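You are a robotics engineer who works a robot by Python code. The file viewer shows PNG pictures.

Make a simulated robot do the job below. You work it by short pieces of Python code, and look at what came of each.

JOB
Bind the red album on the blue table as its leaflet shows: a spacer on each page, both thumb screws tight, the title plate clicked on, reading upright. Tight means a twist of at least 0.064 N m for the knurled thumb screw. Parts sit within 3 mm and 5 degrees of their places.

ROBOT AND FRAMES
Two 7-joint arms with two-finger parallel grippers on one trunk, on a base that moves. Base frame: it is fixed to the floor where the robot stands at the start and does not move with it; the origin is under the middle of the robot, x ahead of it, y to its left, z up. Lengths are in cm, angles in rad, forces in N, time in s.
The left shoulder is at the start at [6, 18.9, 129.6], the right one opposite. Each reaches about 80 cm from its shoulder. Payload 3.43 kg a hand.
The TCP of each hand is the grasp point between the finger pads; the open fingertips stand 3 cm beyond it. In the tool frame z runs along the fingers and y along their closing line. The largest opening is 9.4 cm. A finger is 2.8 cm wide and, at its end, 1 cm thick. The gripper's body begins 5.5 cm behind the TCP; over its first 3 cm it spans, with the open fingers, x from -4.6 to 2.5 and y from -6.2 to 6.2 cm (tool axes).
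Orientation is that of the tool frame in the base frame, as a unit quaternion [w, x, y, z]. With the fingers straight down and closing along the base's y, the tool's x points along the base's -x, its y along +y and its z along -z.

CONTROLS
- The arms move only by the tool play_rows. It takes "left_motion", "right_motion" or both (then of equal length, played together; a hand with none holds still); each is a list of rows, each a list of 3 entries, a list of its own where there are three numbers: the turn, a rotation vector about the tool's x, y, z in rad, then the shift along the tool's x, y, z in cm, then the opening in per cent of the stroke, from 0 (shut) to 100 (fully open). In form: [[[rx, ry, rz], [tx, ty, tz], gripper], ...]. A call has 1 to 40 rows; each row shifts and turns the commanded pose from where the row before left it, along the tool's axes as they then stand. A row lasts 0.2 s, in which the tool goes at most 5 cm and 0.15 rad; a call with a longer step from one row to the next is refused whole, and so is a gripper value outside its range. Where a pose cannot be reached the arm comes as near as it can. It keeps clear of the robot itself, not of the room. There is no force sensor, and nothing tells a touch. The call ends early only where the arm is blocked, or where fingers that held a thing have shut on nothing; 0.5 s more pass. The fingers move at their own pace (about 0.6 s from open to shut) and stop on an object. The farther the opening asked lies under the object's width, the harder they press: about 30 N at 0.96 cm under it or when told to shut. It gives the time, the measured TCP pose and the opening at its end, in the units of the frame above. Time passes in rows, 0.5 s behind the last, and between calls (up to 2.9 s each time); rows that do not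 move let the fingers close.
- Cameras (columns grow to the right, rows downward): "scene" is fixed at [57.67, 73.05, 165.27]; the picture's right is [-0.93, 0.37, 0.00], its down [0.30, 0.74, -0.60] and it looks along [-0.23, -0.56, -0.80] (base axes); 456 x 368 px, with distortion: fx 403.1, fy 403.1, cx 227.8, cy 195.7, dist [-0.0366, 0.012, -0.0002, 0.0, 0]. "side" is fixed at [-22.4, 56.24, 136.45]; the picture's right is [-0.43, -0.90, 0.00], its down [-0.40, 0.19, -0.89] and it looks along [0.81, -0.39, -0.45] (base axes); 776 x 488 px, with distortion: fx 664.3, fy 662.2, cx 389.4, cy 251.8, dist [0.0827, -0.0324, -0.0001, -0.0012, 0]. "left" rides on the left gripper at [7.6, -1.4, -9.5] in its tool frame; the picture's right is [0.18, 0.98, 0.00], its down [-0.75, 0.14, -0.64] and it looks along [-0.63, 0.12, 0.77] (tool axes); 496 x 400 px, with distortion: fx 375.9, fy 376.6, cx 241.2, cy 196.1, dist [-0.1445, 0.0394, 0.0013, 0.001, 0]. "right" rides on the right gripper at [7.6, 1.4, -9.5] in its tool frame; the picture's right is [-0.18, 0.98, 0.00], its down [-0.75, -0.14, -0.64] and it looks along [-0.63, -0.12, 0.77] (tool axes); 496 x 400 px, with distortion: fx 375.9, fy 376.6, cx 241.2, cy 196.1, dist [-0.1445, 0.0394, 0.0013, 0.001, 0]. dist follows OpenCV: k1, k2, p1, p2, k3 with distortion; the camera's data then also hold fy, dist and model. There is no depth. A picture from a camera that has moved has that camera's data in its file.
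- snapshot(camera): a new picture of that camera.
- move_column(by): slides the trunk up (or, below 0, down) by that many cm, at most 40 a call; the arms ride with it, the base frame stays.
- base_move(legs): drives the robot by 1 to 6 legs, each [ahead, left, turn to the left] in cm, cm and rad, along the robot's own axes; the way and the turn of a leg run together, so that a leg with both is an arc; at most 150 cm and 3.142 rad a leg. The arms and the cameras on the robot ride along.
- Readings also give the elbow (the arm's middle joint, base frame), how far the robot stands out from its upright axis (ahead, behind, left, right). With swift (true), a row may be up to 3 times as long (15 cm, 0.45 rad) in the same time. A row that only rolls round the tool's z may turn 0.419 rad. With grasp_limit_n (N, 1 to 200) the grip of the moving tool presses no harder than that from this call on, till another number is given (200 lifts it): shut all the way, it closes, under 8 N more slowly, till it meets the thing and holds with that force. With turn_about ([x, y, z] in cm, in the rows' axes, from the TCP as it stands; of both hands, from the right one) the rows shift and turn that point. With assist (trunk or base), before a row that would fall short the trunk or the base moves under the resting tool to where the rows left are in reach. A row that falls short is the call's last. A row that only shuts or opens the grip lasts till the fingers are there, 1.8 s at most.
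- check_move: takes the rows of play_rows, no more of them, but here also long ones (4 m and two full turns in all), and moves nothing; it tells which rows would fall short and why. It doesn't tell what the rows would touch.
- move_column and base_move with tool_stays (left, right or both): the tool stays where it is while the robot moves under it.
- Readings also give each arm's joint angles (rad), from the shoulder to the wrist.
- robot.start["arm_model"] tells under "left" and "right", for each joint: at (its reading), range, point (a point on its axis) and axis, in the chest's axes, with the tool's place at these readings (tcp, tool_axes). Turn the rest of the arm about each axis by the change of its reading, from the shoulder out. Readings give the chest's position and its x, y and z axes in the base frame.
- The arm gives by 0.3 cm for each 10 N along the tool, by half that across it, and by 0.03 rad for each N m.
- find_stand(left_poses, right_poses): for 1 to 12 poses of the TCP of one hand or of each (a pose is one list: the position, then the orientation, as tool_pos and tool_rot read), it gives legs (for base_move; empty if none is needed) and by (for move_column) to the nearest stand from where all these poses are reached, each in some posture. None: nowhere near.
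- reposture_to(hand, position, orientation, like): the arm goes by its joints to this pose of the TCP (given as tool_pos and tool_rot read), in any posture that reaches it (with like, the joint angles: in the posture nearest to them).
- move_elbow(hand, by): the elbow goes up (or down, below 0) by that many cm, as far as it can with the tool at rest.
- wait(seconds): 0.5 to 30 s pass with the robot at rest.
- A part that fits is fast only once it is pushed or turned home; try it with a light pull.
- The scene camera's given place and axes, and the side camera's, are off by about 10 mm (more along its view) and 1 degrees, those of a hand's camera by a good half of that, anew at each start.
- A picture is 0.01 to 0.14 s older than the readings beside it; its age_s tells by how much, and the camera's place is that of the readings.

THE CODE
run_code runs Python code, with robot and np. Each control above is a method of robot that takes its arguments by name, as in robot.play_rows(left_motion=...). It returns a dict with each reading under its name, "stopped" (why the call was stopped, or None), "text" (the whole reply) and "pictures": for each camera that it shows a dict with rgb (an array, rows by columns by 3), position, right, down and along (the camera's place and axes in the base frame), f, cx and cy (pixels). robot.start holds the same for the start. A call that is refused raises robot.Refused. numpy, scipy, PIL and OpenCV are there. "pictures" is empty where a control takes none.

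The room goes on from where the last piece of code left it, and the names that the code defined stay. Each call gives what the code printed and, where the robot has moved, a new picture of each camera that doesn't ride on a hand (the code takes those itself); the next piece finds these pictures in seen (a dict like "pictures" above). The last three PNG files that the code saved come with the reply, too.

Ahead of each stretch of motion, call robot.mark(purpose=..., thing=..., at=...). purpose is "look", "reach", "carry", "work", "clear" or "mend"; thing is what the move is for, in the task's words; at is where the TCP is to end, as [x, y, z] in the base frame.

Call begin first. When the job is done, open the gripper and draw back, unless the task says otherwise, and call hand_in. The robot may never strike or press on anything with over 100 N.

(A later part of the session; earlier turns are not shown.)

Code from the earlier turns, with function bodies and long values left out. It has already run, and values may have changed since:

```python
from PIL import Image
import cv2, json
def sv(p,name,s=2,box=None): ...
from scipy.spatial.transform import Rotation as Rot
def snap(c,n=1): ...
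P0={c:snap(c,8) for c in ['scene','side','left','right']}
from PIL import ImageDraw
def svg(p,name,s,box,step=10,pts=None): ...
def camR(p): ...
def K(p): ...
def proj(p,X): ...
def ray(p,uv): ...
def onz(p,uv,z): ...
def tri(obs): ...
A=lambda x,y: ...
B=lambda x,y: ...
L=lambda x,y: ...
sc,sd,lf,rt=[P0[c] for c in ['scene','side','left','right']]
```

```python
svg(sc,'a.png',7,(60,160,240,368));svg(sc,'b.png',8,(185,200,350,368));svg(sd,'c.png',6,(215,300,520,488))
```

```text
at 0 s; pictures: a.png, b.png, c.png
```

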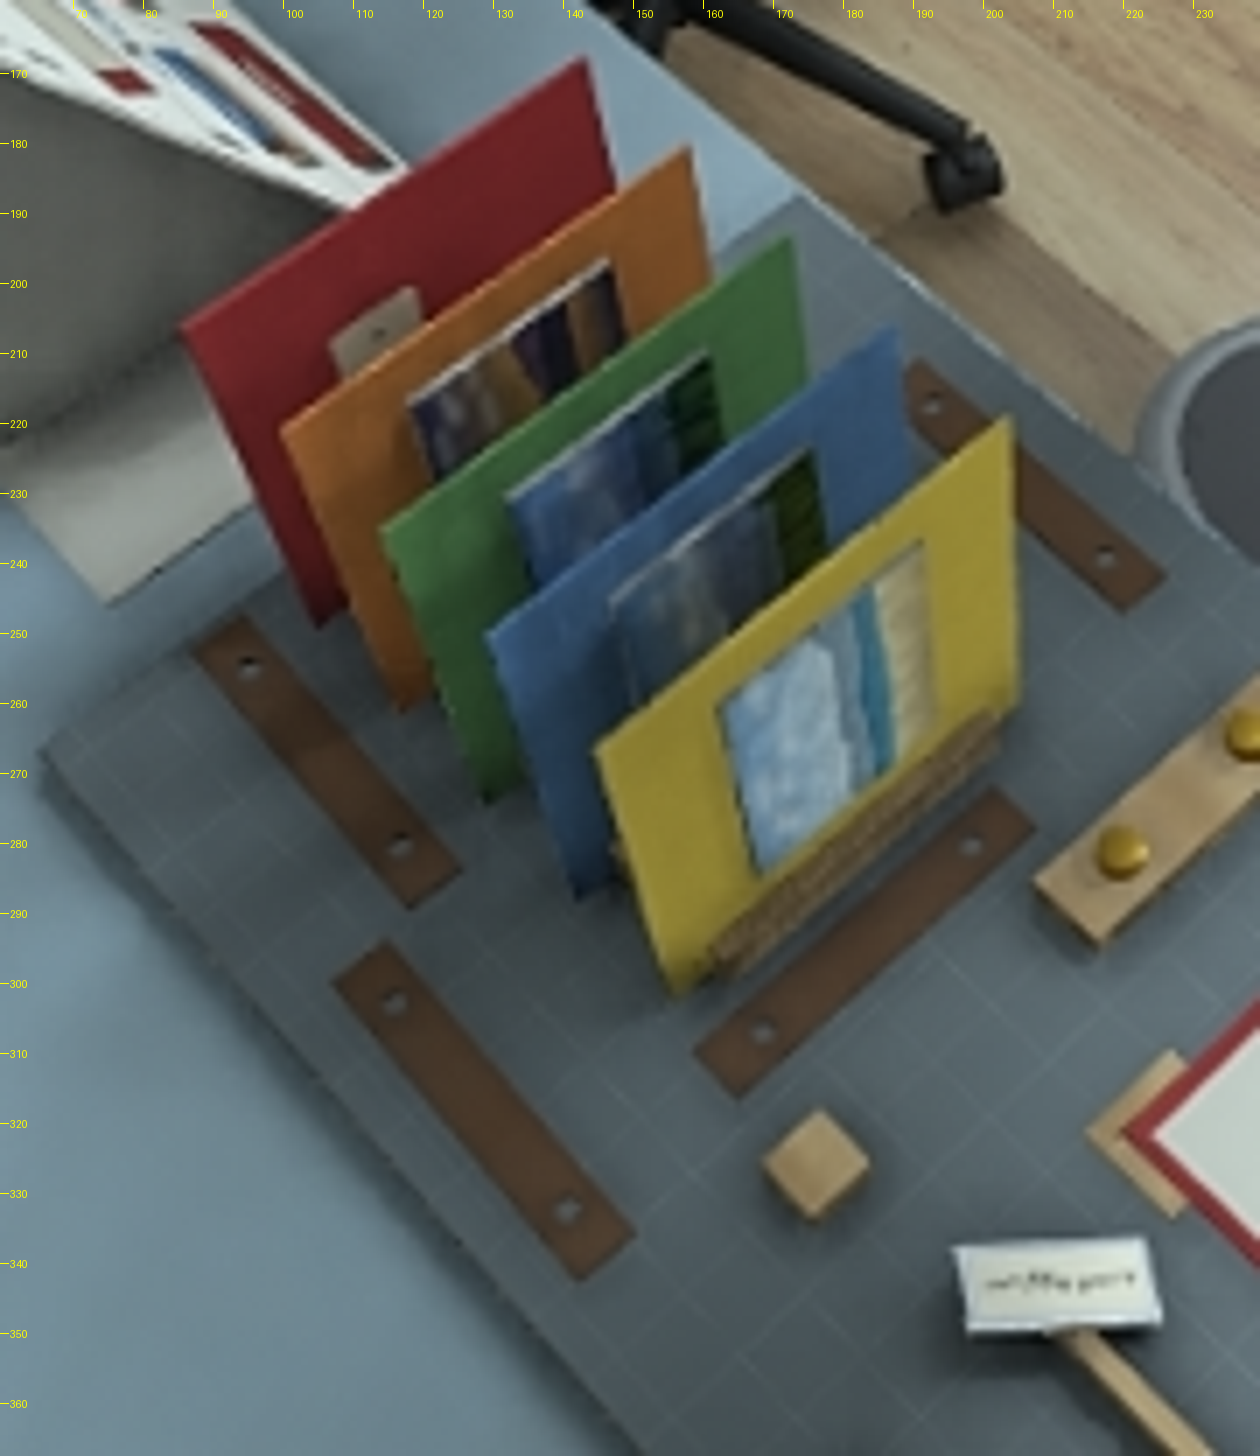

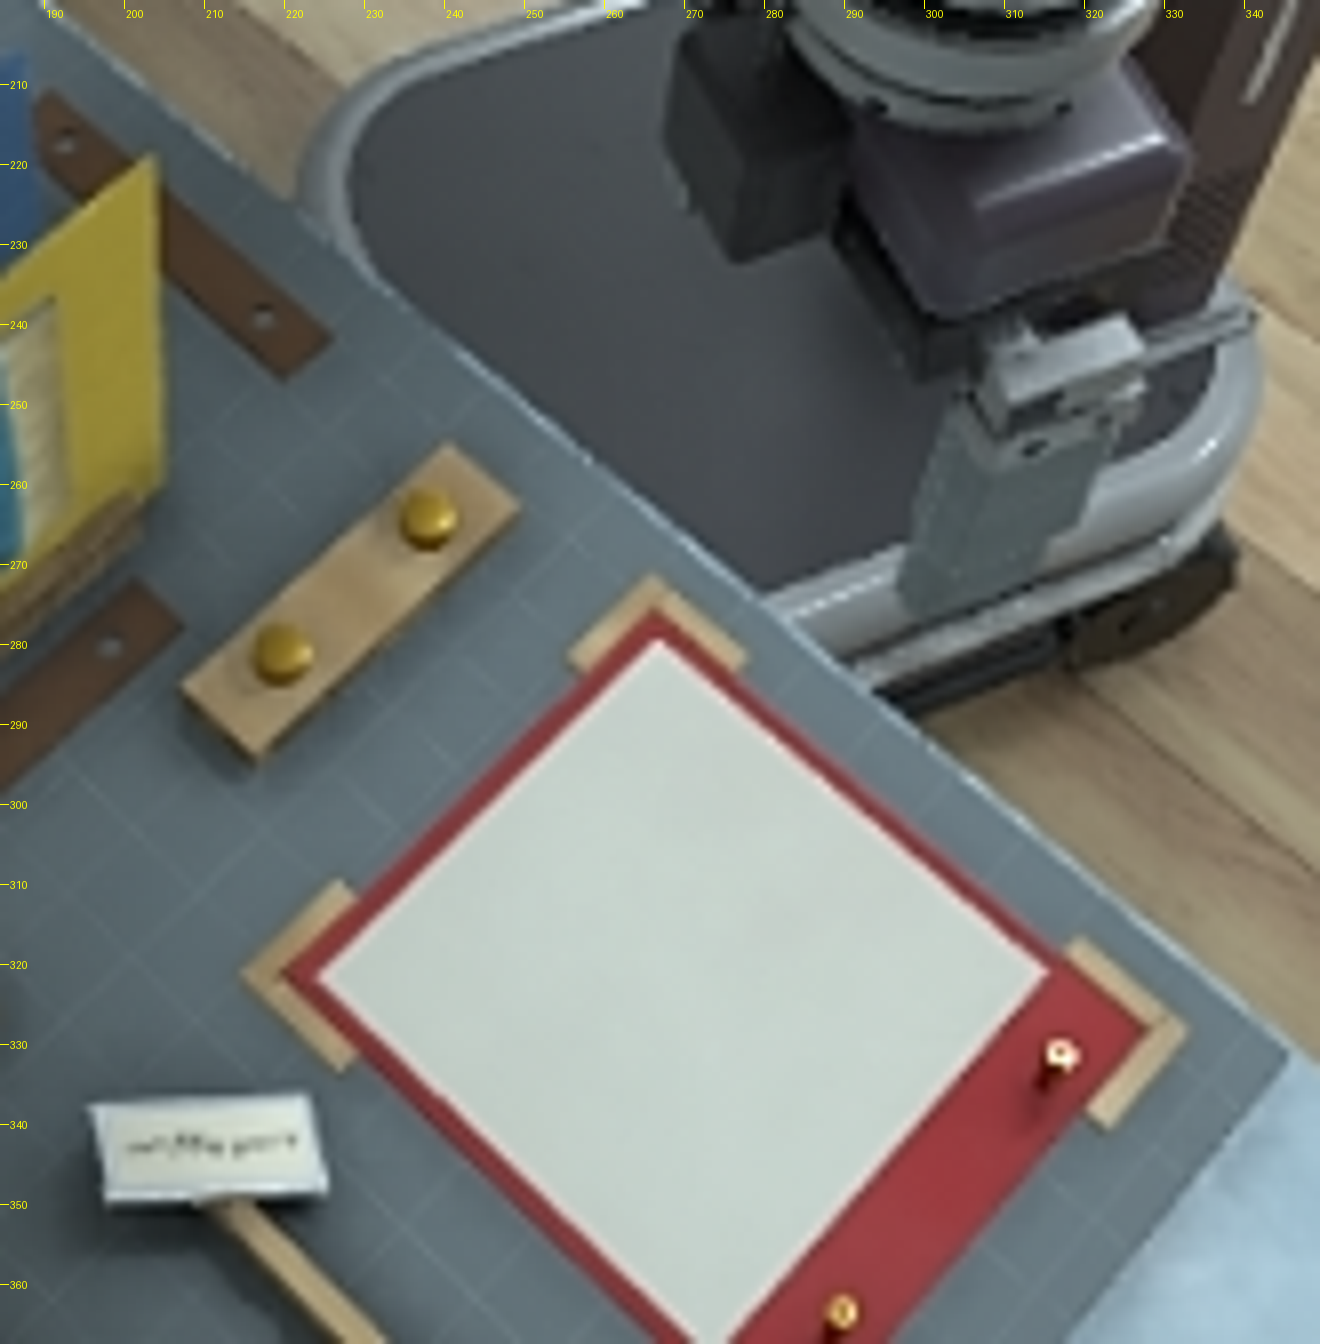

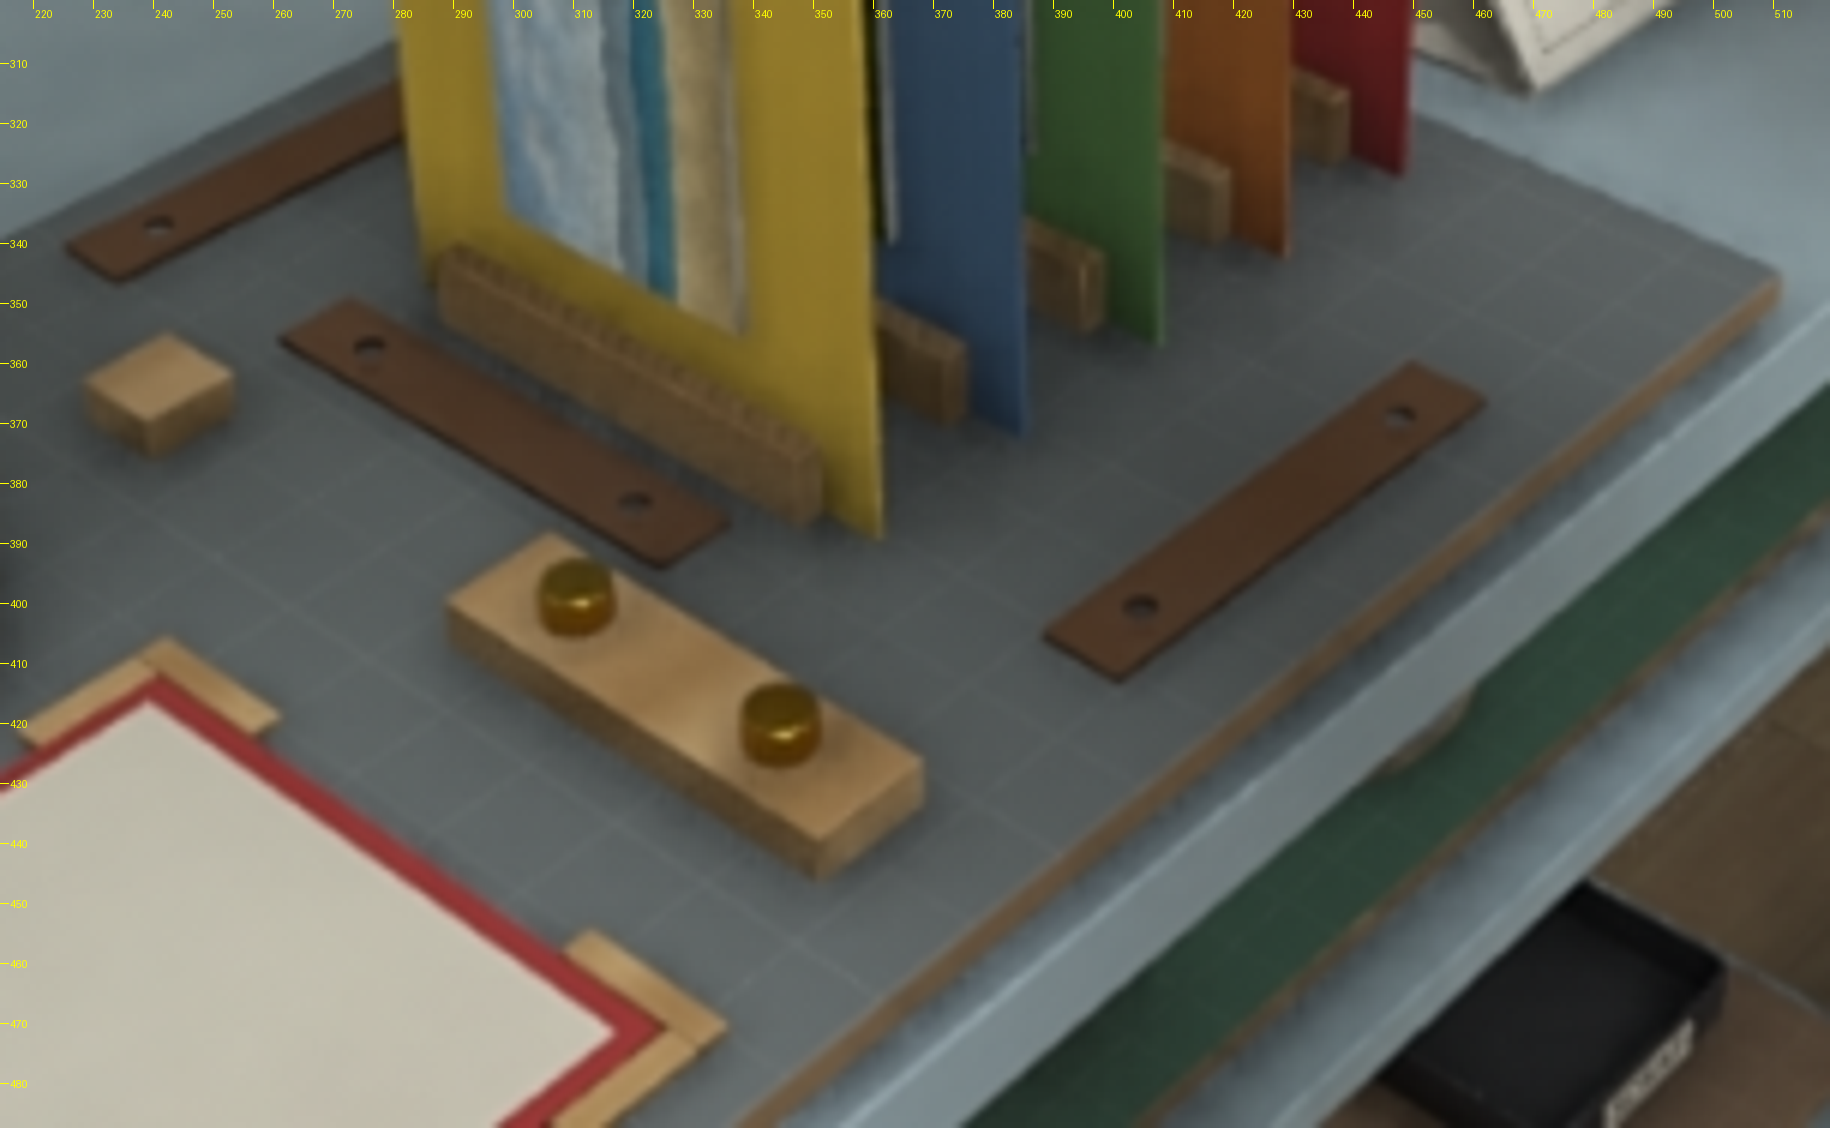

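```python
from scipy.optimize import least_squares
def q2R(q): return Rot.from_quat([q[1],q[2],q[3],q[0]]).as_matrix()
def R2q(R):
    q=Rot.from_matrix(R).as_quat(); return [q[3],q[0],q[1],q[2]]
def rv(v): return Rot.from_rotvec(v).as_matrix()
V={}  # views
def addview(name,cam,p,st=None): V[name]=dict(cam=cam,p=p,obs={},st=st)
def addobs(name,org,s,d):
    for k,(x,y) in d.items(): V[name]['obs'][k]=np.array([org[0]+x/s-.5,org[1]+y/s-.5])
addview('sc','scene',sc);addview('sd','side',sd);addview('l0','left',lf,robot.start);addview('r0','right',rt,robot.start)
addobs('sc',(60,160),7,dict(S1f=(763,1030),S1n=(971,846),S2r=(932,402),S2l=(1105,557),S3l=(567,1210),S3r=(394,1000),S4l=(400,846),S4r=(248,664),
 bNR=(819,1108),bNL=(870,1162),bFL=(812,1217),bFR=(762,1160),
 Rtn=(586,55),Otn=(690,144),Gtn=(793,232),Btn=(900,322),Ytn=(1012,415),Rtf=(181,327),Otf=(280,428),Gtf=(381,530),Btf=(485,636),Ytf=(593,748),
 Rbf=(316,628),Obf=(399,712),Gbf=(485,805),Bbf=(577,900),Ybf=(675,998),Ybn=(1019,700),mNR=(797,195),mFR=(38,750)))
addobs('sc',(185,200),8,dict(wFR=(317,976),wNR=(658,638),wNL=(1050,970),pN=(1061,1053),pF=(842,1310),sNR=(448,440),sNL=(521,506),sFL=(256,757),sFR=(181,688),jFR=(240,972),jNR=(653,574),jNL=(1188,1029),t1=(88,1104),t2=(308,1094),t3=(328,1190),t4=(105,1199),mNL=(1290,1052)))
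addobs('sd',(215,300),6,dict(S1f=(370,347),S1n=(635,501),S2l=(1141,605),S2r=(1400,413),S3l=(159,224),bFR=(168,333),bNR=(235,374),bNL=(149,420),bFL=(84,381),wFR=(148,700),wNR=(616,1031),jFR=(168,636),jNR=(728,1025),sFR=(550,531),sNR=(923,760),sNL=(820,838),sFL=(445,600),Ybn=(882,541),Bbn=(1025,437),Gbn=(1162,347),Obn=(1287,259),Rbn=(1405,177),mNR=(1779,273)))
addobs('sd',(260,185),6,dict(Rtf=(681,75),Otf=(542,135),Gtf=(401,193),Btf=(250,256),Rtn=(1160,233),Otn=(1028,301),Gtn=(890,374),Btn=(743,452),Ytn=(583,533)))
addobs('sd',(160,340),10,dict(t1=(540,378),t2=(540,760),t3=(302,768),t4=(310,378)))
addobs('l0',(0,0),6,dict(S2l=(187,66),S1f=(853,958),S3l=(983,1233),bNR=(1010,972),bNL=(1122,953),bFL=(1156,1047),bFR=(1046,1067),sFR=(795,550),sFL=(948,514),wFR=(1285,583),jFR=(1227,665),Ybn=(437,362),Bbn=(214,431)))
addobs('l0',(190,0),6,dict(wFL=(909,436),pF=(1036,326),jFL=(1116,471),t2=(286,675),t3=(420,737),t4=(293,1012),t1=(164,953)))
addobs('r0',(280,0),6,dict(S2l=(1112,301),S2r=(689,521),mNR=(123,660),Rbn=(430,919),Bbn=(1043,616),Ybn=(1256,507),Gbn=(833,718)))
CAL={c:np.zeros(6) for c in ['scene','side','left','right']}
def corr(p,cam,extra=None,cal=None):
    c=(CAL[cam] if cal is None else cal).copy()
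    if extra is not None: c=c+extra
    R=camR(p); q=dict(p); q['position']=p['position']+R@c[:3]; R=R@rv(c[3:])
    q['right'],q['down'],q['along']=R.T; return q
ZG={'mat':['Rbf','Obf','Gbf','Bbf','Ybf','Rbn','Obn','Gbn','Bbn','Ybn','mNR','mFR','mNL'],
 'sp':['S1f','S1n','S2r','S2l','S3l','S3r','S4l','S4r'],'b':['bNR','bNL','bFL','bFR'],'w':['wFR','wNR','wNL','wFL'],'p':['pN','pF'],'s':['sNR','sNL','sFL','sFR'],'j':['jFR','jNR','jNL','jFL'],
 'top':[c+'t'+e for c in 'OGBY' for e in 'nf'],'rtop':['Rtn','Rtf']}
PT={}
def BA(verbose=True,extra=None):
    names=sorted({k for v in V.values() for k in v['obs']})
    cams=list(CAL); hv=[n for n in V if V[n]['cam'] in('left','right')]
    X0=[]
    for k in names:
        if k in PT: X0.append(PT[k]); continue
        o=[(corr(v['p'],v['cam']),v['obs'][k]) for v in V.values() if k in v['obs']]
        X0.append(tri(o)[0] if len(o)>1 else onz(o[0][0],o[0][1],79)[0])
    x0=np.r_[np.concatenate([CAL[c] for c in cams]),np.zeros(6*len(hv)),np.ravel(X0)]
    idx={k:i for i,k in enumerate(names)}
    def unpack(x): return {c:x[6*i:6*i+6] for i,c in enumerate(cams)},{n:x[24+6*i:30+6*i] for i,n in enumerate(hv)},x[24+6*len(hv):].reshape(-1,3)
    def res(x,det=False):
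        cal,ex,X=unpack(x); r=[];D={}
        for n,v in V.items():
            ks=list(v['obs'])
            if not ks: continue
            e=proj(corr(v['p'],v['cam'],ex.get(n),cal[v['cam']]),X[[idx[k] for k in ks]])-np.array([v['obs'][k] for k in ks])
            r.append(e.ravel()/0.4);D[n]=dict(zip(ks,e))
        if det: return D
        for c in cams:
            r.append(cal[c]/(np.array([.7,.7,1.2,.012,.012,.012]) if c in('scene','side') else np.array([.35,.35,.5,.007,.007,.007])))
        for n in hv: r.append(ex[n]/np.array([.04,.04,.04,.0015,.0015,.0015]))
        for g in ZG.values():
            z=X[[idx[k] for k in g if k in idx],2]
            if len(z): r.append((z-z.mean())/0.02)
        r.append((X-np.array(X0)).ravel()/50)
        if extra: r.append(extra({k:X[idx[k]] for k in names},cal))
        return np.concatenate(r)
    s=least_squares(res,x0,loss='soft_l1',f_scale=2.5,x_scale='jac')
    cal,ex,X=unpack(s.x)
    for c in cams: CAL[c]=cal[c]
    for k in names: PT[k]=X[idx[k]]
    for n in hv: V[n]['ex']=ex[n]
    D=res(s.x,True)
    sig=np.sqrt(np.diag(np.linalg.inv(s.jac.T@s.jac))); sc_,_,sX=unpack(sig)
    global SIG; SIG={k:sX[idx[k]] for k in names}
    if verbose:
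        for c in cams: print(c,cal[c][:3],np.degrees(cal[c][3:]),'+-',sc_[c][:3],np.degrees(sc_[c][3:]))
        for n in D: print(n,'rms',np.sqrt(np.mean(np.square(list(D[n].values())))).round(2),{k:e.round(1) for k,e in D[n].items() if np.abs(e).max()>1.0})
BA()
for k in PT: print(k,PT[k],SIG[k])
```

```text
scene [ 0.435 -0.648 -1.426] [ 0.318  1.505 -0.053] +- [0.545 0.415 0.737] [0.192 0.316 0.266]
side [-0.191 -0.288 -0.353] [ 0.249 -0.023  0.235] +- [0.408 0.362 0.615] [0.164 0.259 0.161]
left [-0.141  0.068  0.151] [-0.177 -0.034 -0.249] +- [0.295 0.278 0.348] [0.251 0.302 0.257]
right [ 0.081 -0.196  0.354] [ 0.636 -0.075 -0.198] +- [0.327 0.307 0.37 ] [0.371 0.352 0.259]
sc rms 0.15 {}
sd rms 0.15 {}
l0 rms 0.12 {}
r0 rms 0.27 {}
Bbf [58.648 30.851 81.481] [0.507 0.331 0.568]
Bbn [44.812 24.98  81.486] [0.411 0.303 0.568]
Btf [58.623 31.19  99.034] [0.493 0.305 0.419]
Btn [44.564 25.265 99.034] [0.398 0.291 0.419]
Gbf [60.558 26.437 81.481] [0.527 0.34  0.568]
Gbn [46.6   20.587 81.484] [0.432 0.314 0.568]
Gtf [60.492 26.771 99.036] [0.512 0.31  0.42 ]
Gtn [46.481 20.844 99.037] [0.416 0.304 0.42 ]
Obf [62.386 21.979 81.481] [0.548 0.356 0.568]
Obn [48.502 16.14  81.481] [0.459 0.341 0.568]
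Otf [62.397 22.325 99.035] [0.532 0.321 0.42 ]
Otn [48.409 16.365 99.039] [0.435 0.323 0.42 ]
Rbf [64.282 17.714 81.481] [0.571 0.377 0.568]
Rbn [50.358 11.774 81.486] [0.477 0.358 0.568]
Rtf [64.372 17.665 99.078] [0.556 0.341 0.431]
Rtn [50.402 11.739 99.077] [0.458 0.35  0.431]
S1f [54.423 37.419 81.784] [0.466 0.318 0.554]
S1n [46.186 33.906 81.783] [0.411 0.3   0.554]
S2l [38.041 25.401 81.779] [0.366 0.294 0.554]
S2r [41.459 17.072 81.792] [0.394 0.317 0.554]
S3l [61.638 40.567 81.785] [0.524 0.342 0.554]
S3r [64.901 32.145 81.785] [0.556 0.343 0.554]
S4l [63.486 27.011 81.785] [0.55  0.344 0.554]
S4r [66.709 18.445 81.785] [0.589 0.378 0.554]
Ybf [56.673 35.251 81.481] [0.487 0.33  0.568]
Ybn [42.874 29.358 81.478] [0.394 0.295 0.568]
Ytf [56.826 35.567 99.036] [0.475 0.316 0.42 ]
Ytn [42.699 29.669 99.038] [0.382 0.285 0.419]
bFL [54.887 43.931 82.63 ] [0.463 0.342 0.544]
bFR [55.822 41.724 82.635] [0.472 0.334 0.544]
bNL [52.7   42.994 82.631] [0.446 0.334 0.544]
bNR [53.585 40.793 82.629] [0.454 0.326 0.544]
jFL [38.758 61.958 81.764] [0.363 0.462 0.553]
jFR [46.303 44.267 81.765] [0.405 0.331 0.552]
jNL [23.325 55.389 81.764] [0.351 0.396 0.553]
jNR [30.73  37.752 81.764] [0.337 0.297 0.553]
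mFR [73.934 18.9   81.481] [0.655 0.396 0.568]
mNL [20.991 56.933 81.481] [0.364 0.406 0.568]
mNR [42.879  5.577 81.472] [0.423 0.387 0.568]
pF [35.932 58.667 84.043] [0.347 0.416 0.537]
pN [27.647 55.142 84.043] [0.34  0.393 0.538]
sFL [43.751 38.987 82.649] [0.389 0.304 0.546]
sFR [44.927 36.26  82.65 ] [0.398 0.299 0.546]
sNL [33.628 34.672 82.649] [0.346 0.291 0.546]
sNR [34.763 31.959 82.651] [0.353 0.289 0.546]
t1 [51.386 46.596 83.485] [0.437 0.348 0.537]
t2 [45.794 47.986 81.911] [0.399 0.35  0.55 ]
t3 [46.327 50.665 82.425] [0.402 0.367 0.544]
t4 [51.857 49.291 84.114] [0.439 0.364 0.531]
wFL [38.95  58.012 81.785] [0.361 0.423 0.552]
wFR [44.437 45.128 81.786] [0.392 0.332 0.551]
wNL [25.96  52.544 81.785] [0.346 0.378 0.552]
wNR [31.494 39.669 81.784] [0.338 0.303 0.552]
at 0 s; pictures: none, as the robot has not moved
```

```python
def setframe():
    global ANG,TR,TO
    vs=[PT['pF']-PT['pN'],PT['wFR']-PT['wNR'],PT['wFL']-PT['wNL'],PT['jFR']-PT['jNR'],PT['jFL']-PT['jNL']]
    vs+=[rv([0,0,-np.pi/2])@v for v in [PT['wFL']-PT['wFR'],PT['wNL']-PT['wNR'],PT['mNL']-PT['mNR'],PT['jFL']-PT['jFR']]]
    s=np.sum(vs,0);ANG=np.arctan2(s[1],s[0]);TR=rv([0,0,ANG]);TO=(PT['pF']+PT['pN'])/2;TO[2]=PT['Ybn'][2]
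    print(np.degrees(ANG),TO)
setframe()
toT=lambda X:(np.array(X)-TO)@TR
toW=lambda X:np.array(X,float)@TR.T+TO
for k in PT: print(k,toT(PT[k]).round(2))
def ortho(p,o,ex,ey,xr,yr,s):
    xs=np.arange(xr[0],xr[1],1/s)+.5/s;ys=np.arange(yr[0],yr[1],1/s)+.5/s
    X,Y=np.meshgrid(xs,ys);W=o+X.reshape(-1,1)*ex+Y.reshape(-1,1)*ey
    uv=proj(p,W).astype(np.float32).reshape(X.shape+(2,))
    return cv2.remap(p['rgb'],uv[...,0],uv[...,1],cv2.INTER_CUBIC)
# leaflet rectified
src=np.float32([[390+49/5,80+288/5],[390+752/5,80+56/5],[390+1013/5,80+755/5],[390+405/5,80+1175/5]])-.5
H=cv2.getPerspectiveTransform(src,np.float32([[0,0],[1700,0],[1700,1250],[0,1250]]))
sd32=snap('side',24)
im=cv2.warpPerspective(sd32['rgb'],H,(1700,1250),flags=cv2.INTER_LANCZOS4);Image.fromarray(im).save('a.png')
svg(sd32,'b.png',7,(130,120,310,300));svg(sd32,'c.png',7,(590,40,720,200))
```

```text
23.018497359168663 [31.79  56.904 81.478]
Bbf [ 14.53 -34.48   0.  ]
Bbn [ -0.5  -34.47   0.01]
Btf [ 14.64 -34.16  17.56]
Btn [ -0.61 -34.12  17.56]
Gbf [ 14.56 -39.29   0.  ]
Gbn [ -0.57 -39.22   0.01]
Gtf [ 14.63 -38.96  17.56]
Gtn [ -0.58 -38.93  17.56]
Obf [ 14.5  -44.11   0.  ]
Obn [ -0.56 -44.05   0.  ]
Otf [ 14.65 -43.79  17.56]
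Otn [ -0.56 -43.81  17.56]
Rbf [ 14.58 -48.77   0.  ]
Rbn [ -0.56 -48.8    0.01]
Rtf [ 14.64 -48.86  17.6 ]
Rtn [ -0.53 -48.85  17.6 ]
S1f [ 13.21 -26.78   0.31]
S1n [  4.26 -26.8    0.31]
S2l [ -6.56 -31.44   0.3 ]
S2r [ -6.68 -40.44   0.31]
S3l [ 21.08 -26.71   0.31]
S3r [ 20.79 -35.74   0.31]
S4l [ 17.48 -39.91   0.31]
S4r [ 17.1  -49.05   0.31]
Ybf [ 14.44 -29.66   0.  ]
Ybn [ -0.57 -29.69   0.  ]
Ytf [ 14.7  -29.43  17.56]
Ytn [ -0.61 -29.33  17.56]
bFL [ 16.19 -20.97   1.15]
bFR [ 16.18 -23.37   1.16]
bNL [ 13.81 -20.98   1.15]
bNR [ 13.76 -23.35   1.15]
jFL [8.39 1.93 0.29]
jFR [  8.42 -17.31   0.29]
jNL [-8.38  1.92  0.29]
jNR [ -8.46 -17.21   0.29]
mFR [ 23.93 -51.46   0.  ]
mNL [-9.93  4.25  0.  ]
mNR [ -9.86 -51.58  -0.01]
pF [4.5  0.   2.57]
pN [-4.5  -0.    2.57]
sFL [  4.   -21.17   1.17]
sFR [  4.02 -24.14   1.17]
sNL [ -7.   -21.18   1.17]
sNR [ -7.02 -24.12   1.17]
t1 [ 14.01 -17.15   2.01]
t2 [  9.4  -13.68   0.43]
t3 [ 10.94 -11.43   0.95]
t4 [ 15.49 -14.85   2.64]
wFL [ 7.02 -1.78  0.31]
wFR [  7.04 -15.78   0.31]
wNL [-7.07 -1.73  0.31]
wNR [ -7.01 -15.75   0.31]
at 0 s; pictures: a.png, b.png, c.png
```

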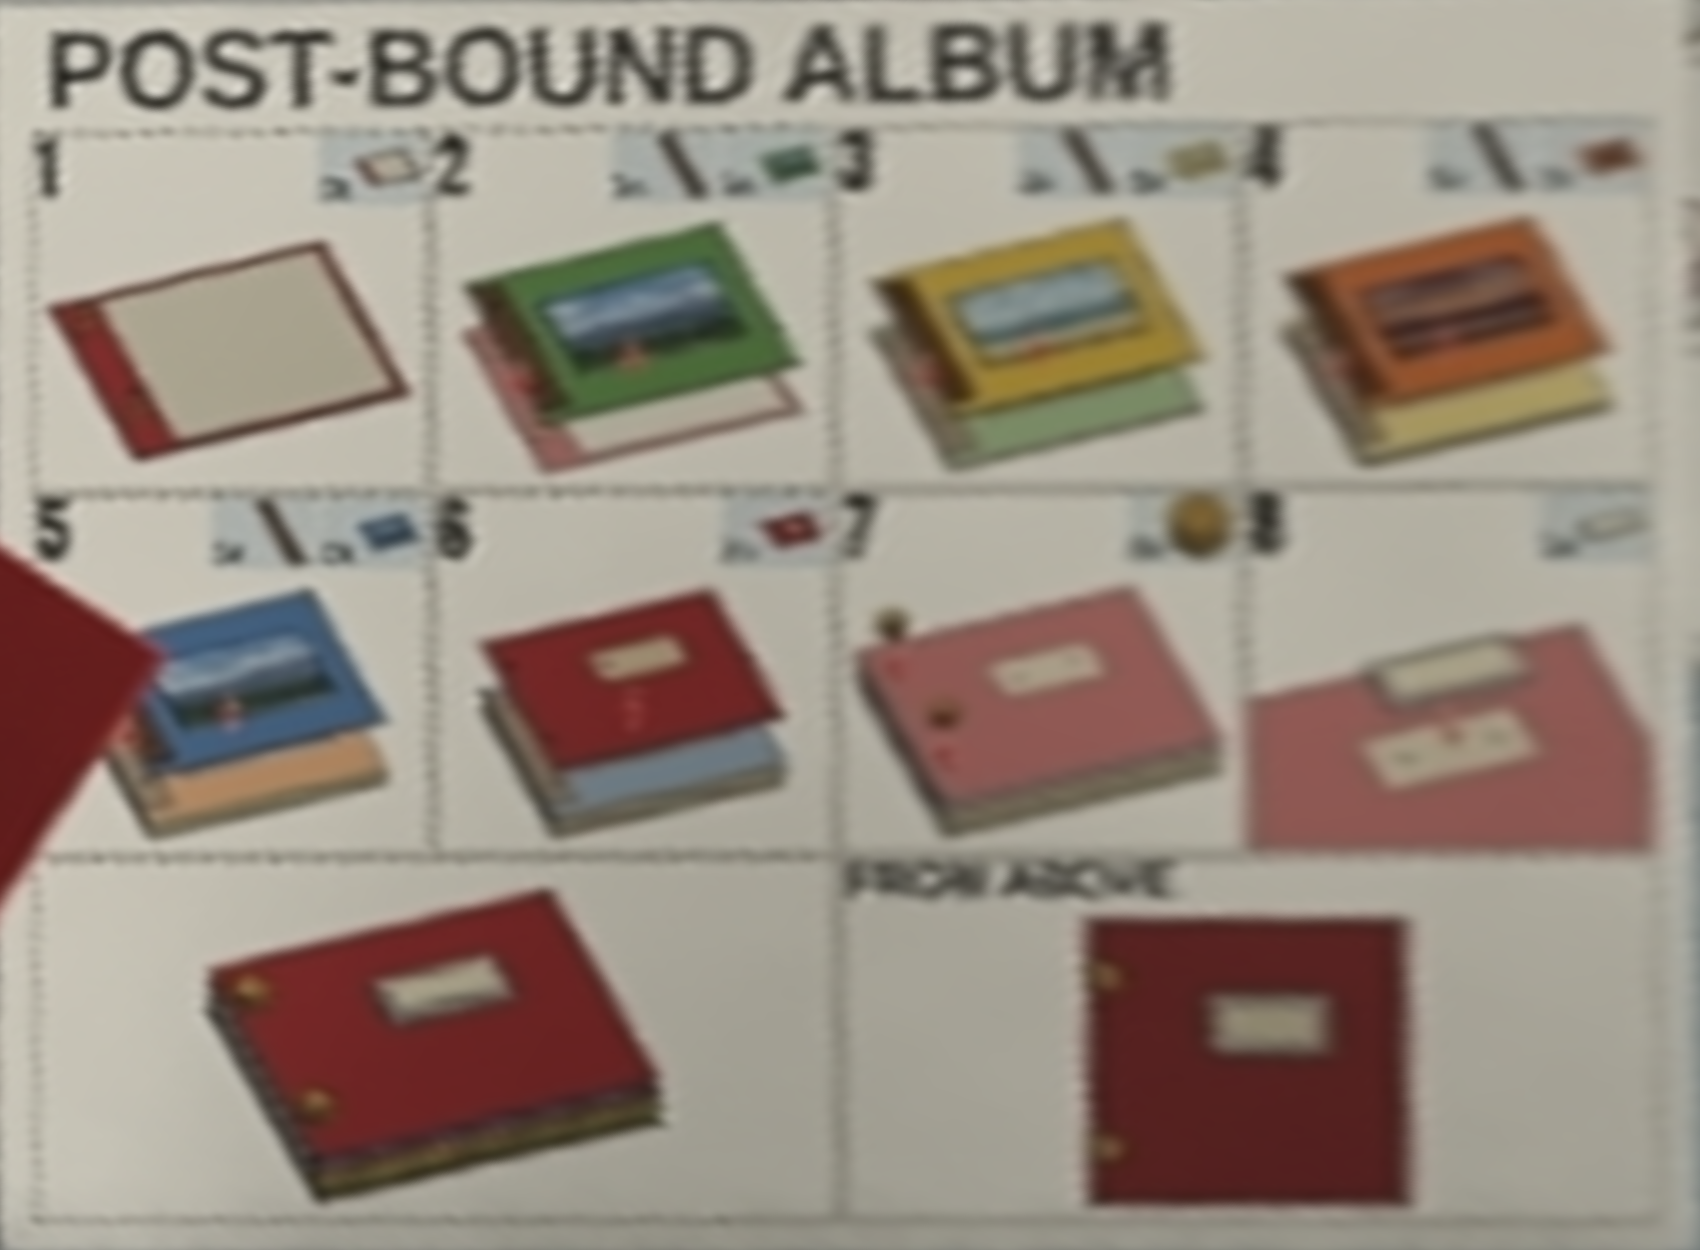

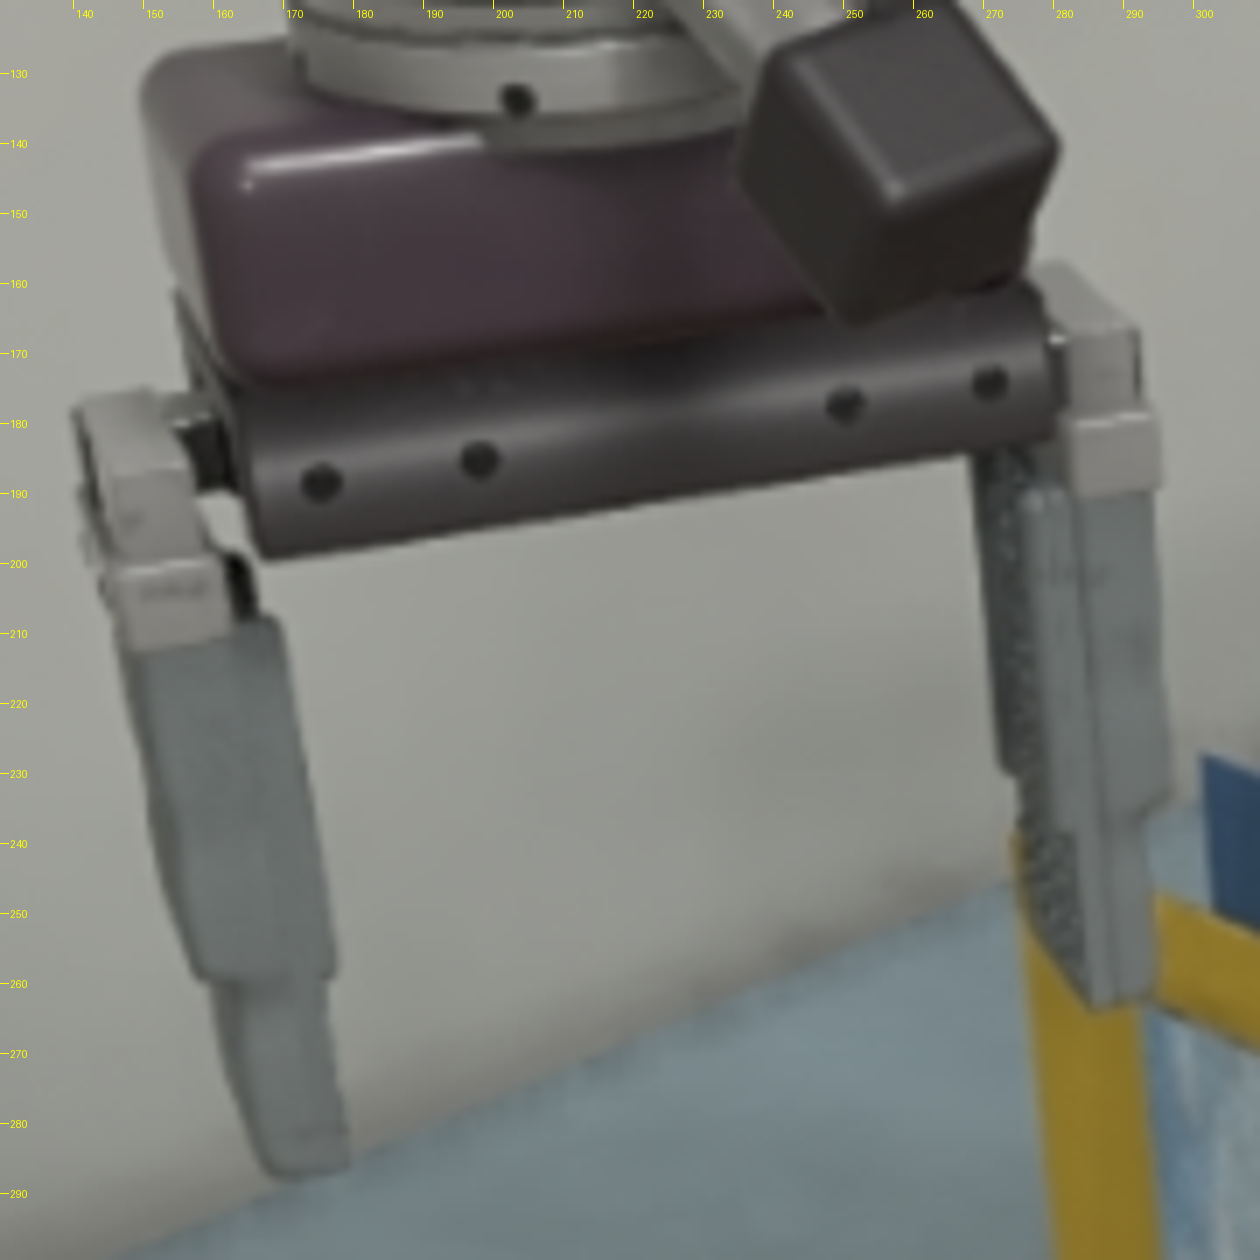

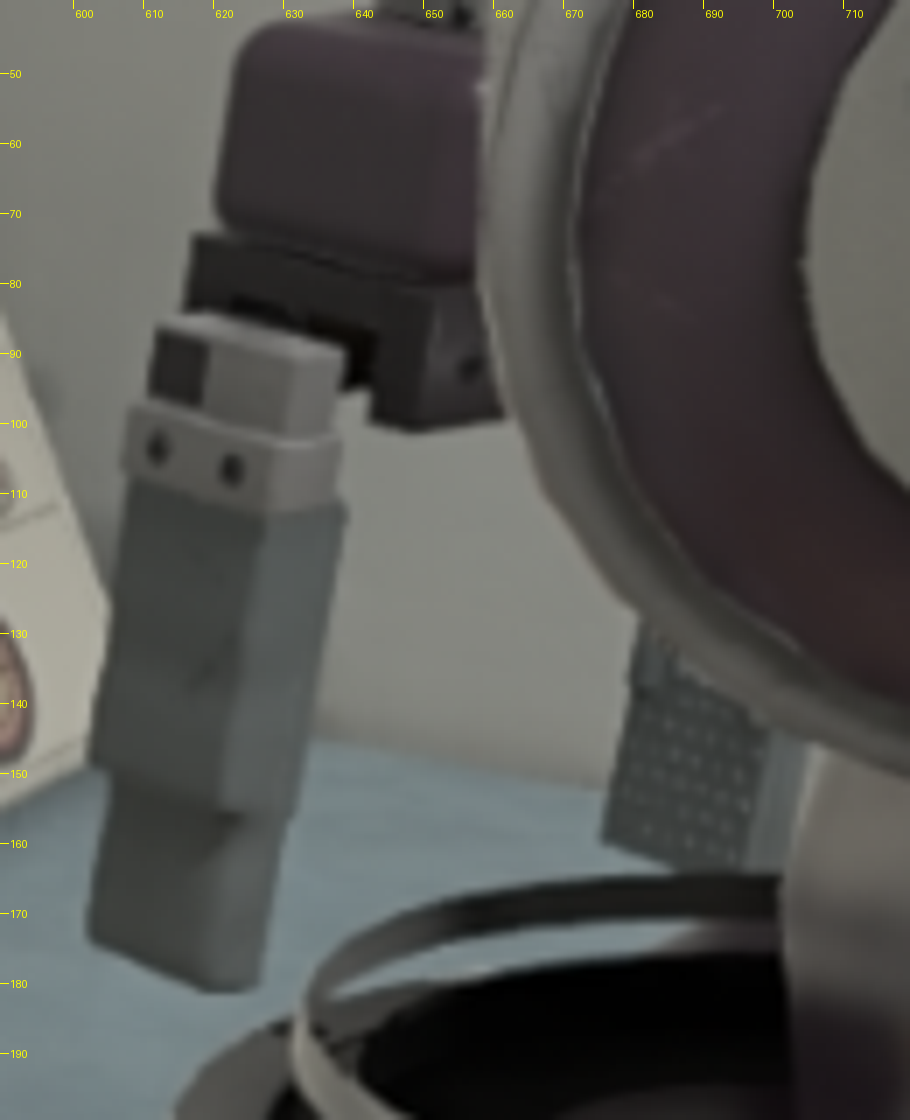

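```python
cs,cd,cl,cr=[corr(P0[c],c) for c in ['scene','side','left','right']]
S0=robot.start
def tool(st,h): return np.array(st[h+'_tool_pos'],float),q2R(st[h+'_tool_rot'])
pl,Rl=tool(S0,'left');pr,Rr=tool(S0,'right')
G=lambda x,y:np.array((130+x/7-.5,120+y/7-.5))
for nm,a,b in [('tip -y inner near',G(1090,1012),(682/6-.5,458/6-.5)),('tip +y inner near',G(350,1168),(190+1117/6-.5,748/6-.5)),('tip -y inner far',G(1030,925),(686/6-.5,860/6-.5)),('bolt-',G(846,405),L(242,626)),('bolt+',G(480,459),L(828,682)),('step outer -y',G(1172,800),(218/6-.5,660/6-.5))]:
    X,e=tri([(cd,a),(cl,np.array(b))]);print(nm,(X-pl)@Rl,e)
def onplane(p,uv,o,n):
    d=ray(p,uv);t=((o-p['position'])@n)/(d@n);return p['position']+d*t[:,None]
for nm,uv,x in [('rail +y',G(265,560),2.4),('rail -y',G(1055,438),2.4),('purple +y',G(235,375),2.6),('purple top',G(192,170),2.6),('brk+ out',G(128,652),1.4),('brk+ in',G(228,636),1.4),('brk- out',G(1163,487),1.4),('brk- in',G(1072,493),1.4),('step+ out',G(205,978),1.4),('step+ in',G(337,975),1.4),('tip+ out',G(265,1170),1.1),('tip- out',G(1152,1000),1.1),('step- out',G(1172,800),1.4)]:
    print(nm,(onplane(cd,uv,pl+Rl[:,0]*x,Rl[:,0])-pl)@Rl)
# table edge: intersect planes from side & right cam
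def plane(p,a,b):
    d=ray(p,[a,b]);n=np.cross(*d);n/=np.linalg.norm(n);return n,n@p['position']
n1,d1=plane(cd,(215+850/6,300+1125/6),(215+1825/6,300+310/6));n2,d2=plane(cs,(185+770/8,200+598/8),(185+1318/8,200+1068/8))
for y in(-10,-40): print('edge',toT(np.linalg.solve([n1,n2,TR[:,1]],[d1,d2,TR[:,1]@TO+y])))
for z in (15,25):
    print(z,onz(cs,[(222,225),(228,208),(262,198),(290,283),(320,272),(342,248),(338,236)],z)[:,:2].round(0).tolist())
print('wheel',onz(cs,[(325,283),(338,272),(297,289)],3))
print('chair wheel',toT(onz(cs,[(197,185),(192,142)],3)),'seat',toT(onz(cs,[(208,122),(176,70)],50)))
print('table foot',toT(onz(cd,[(676,412),(560,375)],1)),toT(onz(cr,[L(315,150),L(360,205)],2)))
im=ortho(cs,toW([0,0,.3]),-TR[:,1],-TR[:,0],(-8,56),(-26,13),22);Image.fromarray(im).save('a.png')
im=ortho(cd,toW([0,0,.3]),-TR[:,1],-TR[:,0],(-8,56),(-26,13),22);Image.fromarray(im).save('b.png')
im=ortho(cl,toW([0,0,.3]),-TR[:,1],-TR[:,0],(-8,56),(-26,13),22);Image.fromarray(im).save('c.png')
```

```text
tip -y inner near [ 1.849 -5.016  2.769] [array([-0.3,  0.1]), array([-0.9, -0.2])]
tip +y inner near [1.783 4.533 2.787] [array([-0.4, -0.2]), array([-0.6, -0.7])]
tip -y inner far [-0.818 -5.005  2.647] [array([-0.4,  0.1]), array([-1.1, -0.2])]
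bolt- [ 2.894 -2.363 -6.607] [array([-0.5, -0.1]), array([-2.5, -1.4])]
bolt+ [ 2.969  1.927 -6.643] [array([-0.1, -0.2]), array([-0.3, -0.9])]
step outer -y [ 1.824 -6.414 -0.089] [array([ 0.2, -0.1]), array([ 0.7, -0. ])]
rail +y [[ 2.4    4.384 -5.586]]
rail -y [[ 2.4   -5.071 -5.577]]
purple +y [[ 2.6    4.388 -7.918]]
purple top [[  2.6     4.467 -10.33 ]]
brk+ out [[ 1.4    5.948 -4.332]]
brk+ in [[ 1.4    4.829 -4.333]]
brk- out [[ 1.4   -6.719 -4.306]]
brk- in [[ 1.4   -5.513 -4.425]]
step+ out [[1.4   5.755 0.028]]
step+ in [[1.4   4.249 0.325]]
tip+ out [[1.1   5.434 2.952]]
tip- out [[ 1.1   -6.13   3.176]]
step- out [[ 1.4   -6.527  0.119]]
edge [-10.912 -10.     -1.245]
edge [-11.167 -40.     -0.759]
15 [[18.0, -19.0], [12.0, -26.0], [-5.0, -26.0], [3.0, 18.0], [-11.0, 19.0], [-26.0, 12.0], [-28.0, 6.0]]
25 [[21.0, -12.0], [15.0, -20.0], [-1.0, -19.0], [7.0, 22.0], [-6.0, 22.0], [-20.0, 16.0], [-22.0, 11.0]]
wheel [[-15.673  19.721   3.   ]
 [-23.966  17.301   3.   ]
 [ -2.742  17.493   3.   ]]
chair wheel [[ -56.219  -96.391  -78.478]
 [ -75.76  -121.48   -78.478]] seat [[ -58.341  -89.155  -31.478]
 [ -72.94  -126.437  -31.478]]
table foot [[  -8.046 -158.83   -80.478]
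 [  27.047 -152.15   -80.478]] [[ -8.376 -96.135 -79.478]
 [  3.91  -96.165 -79.478]]
at 0 s; pictures: a.png, b.png, c.png
```

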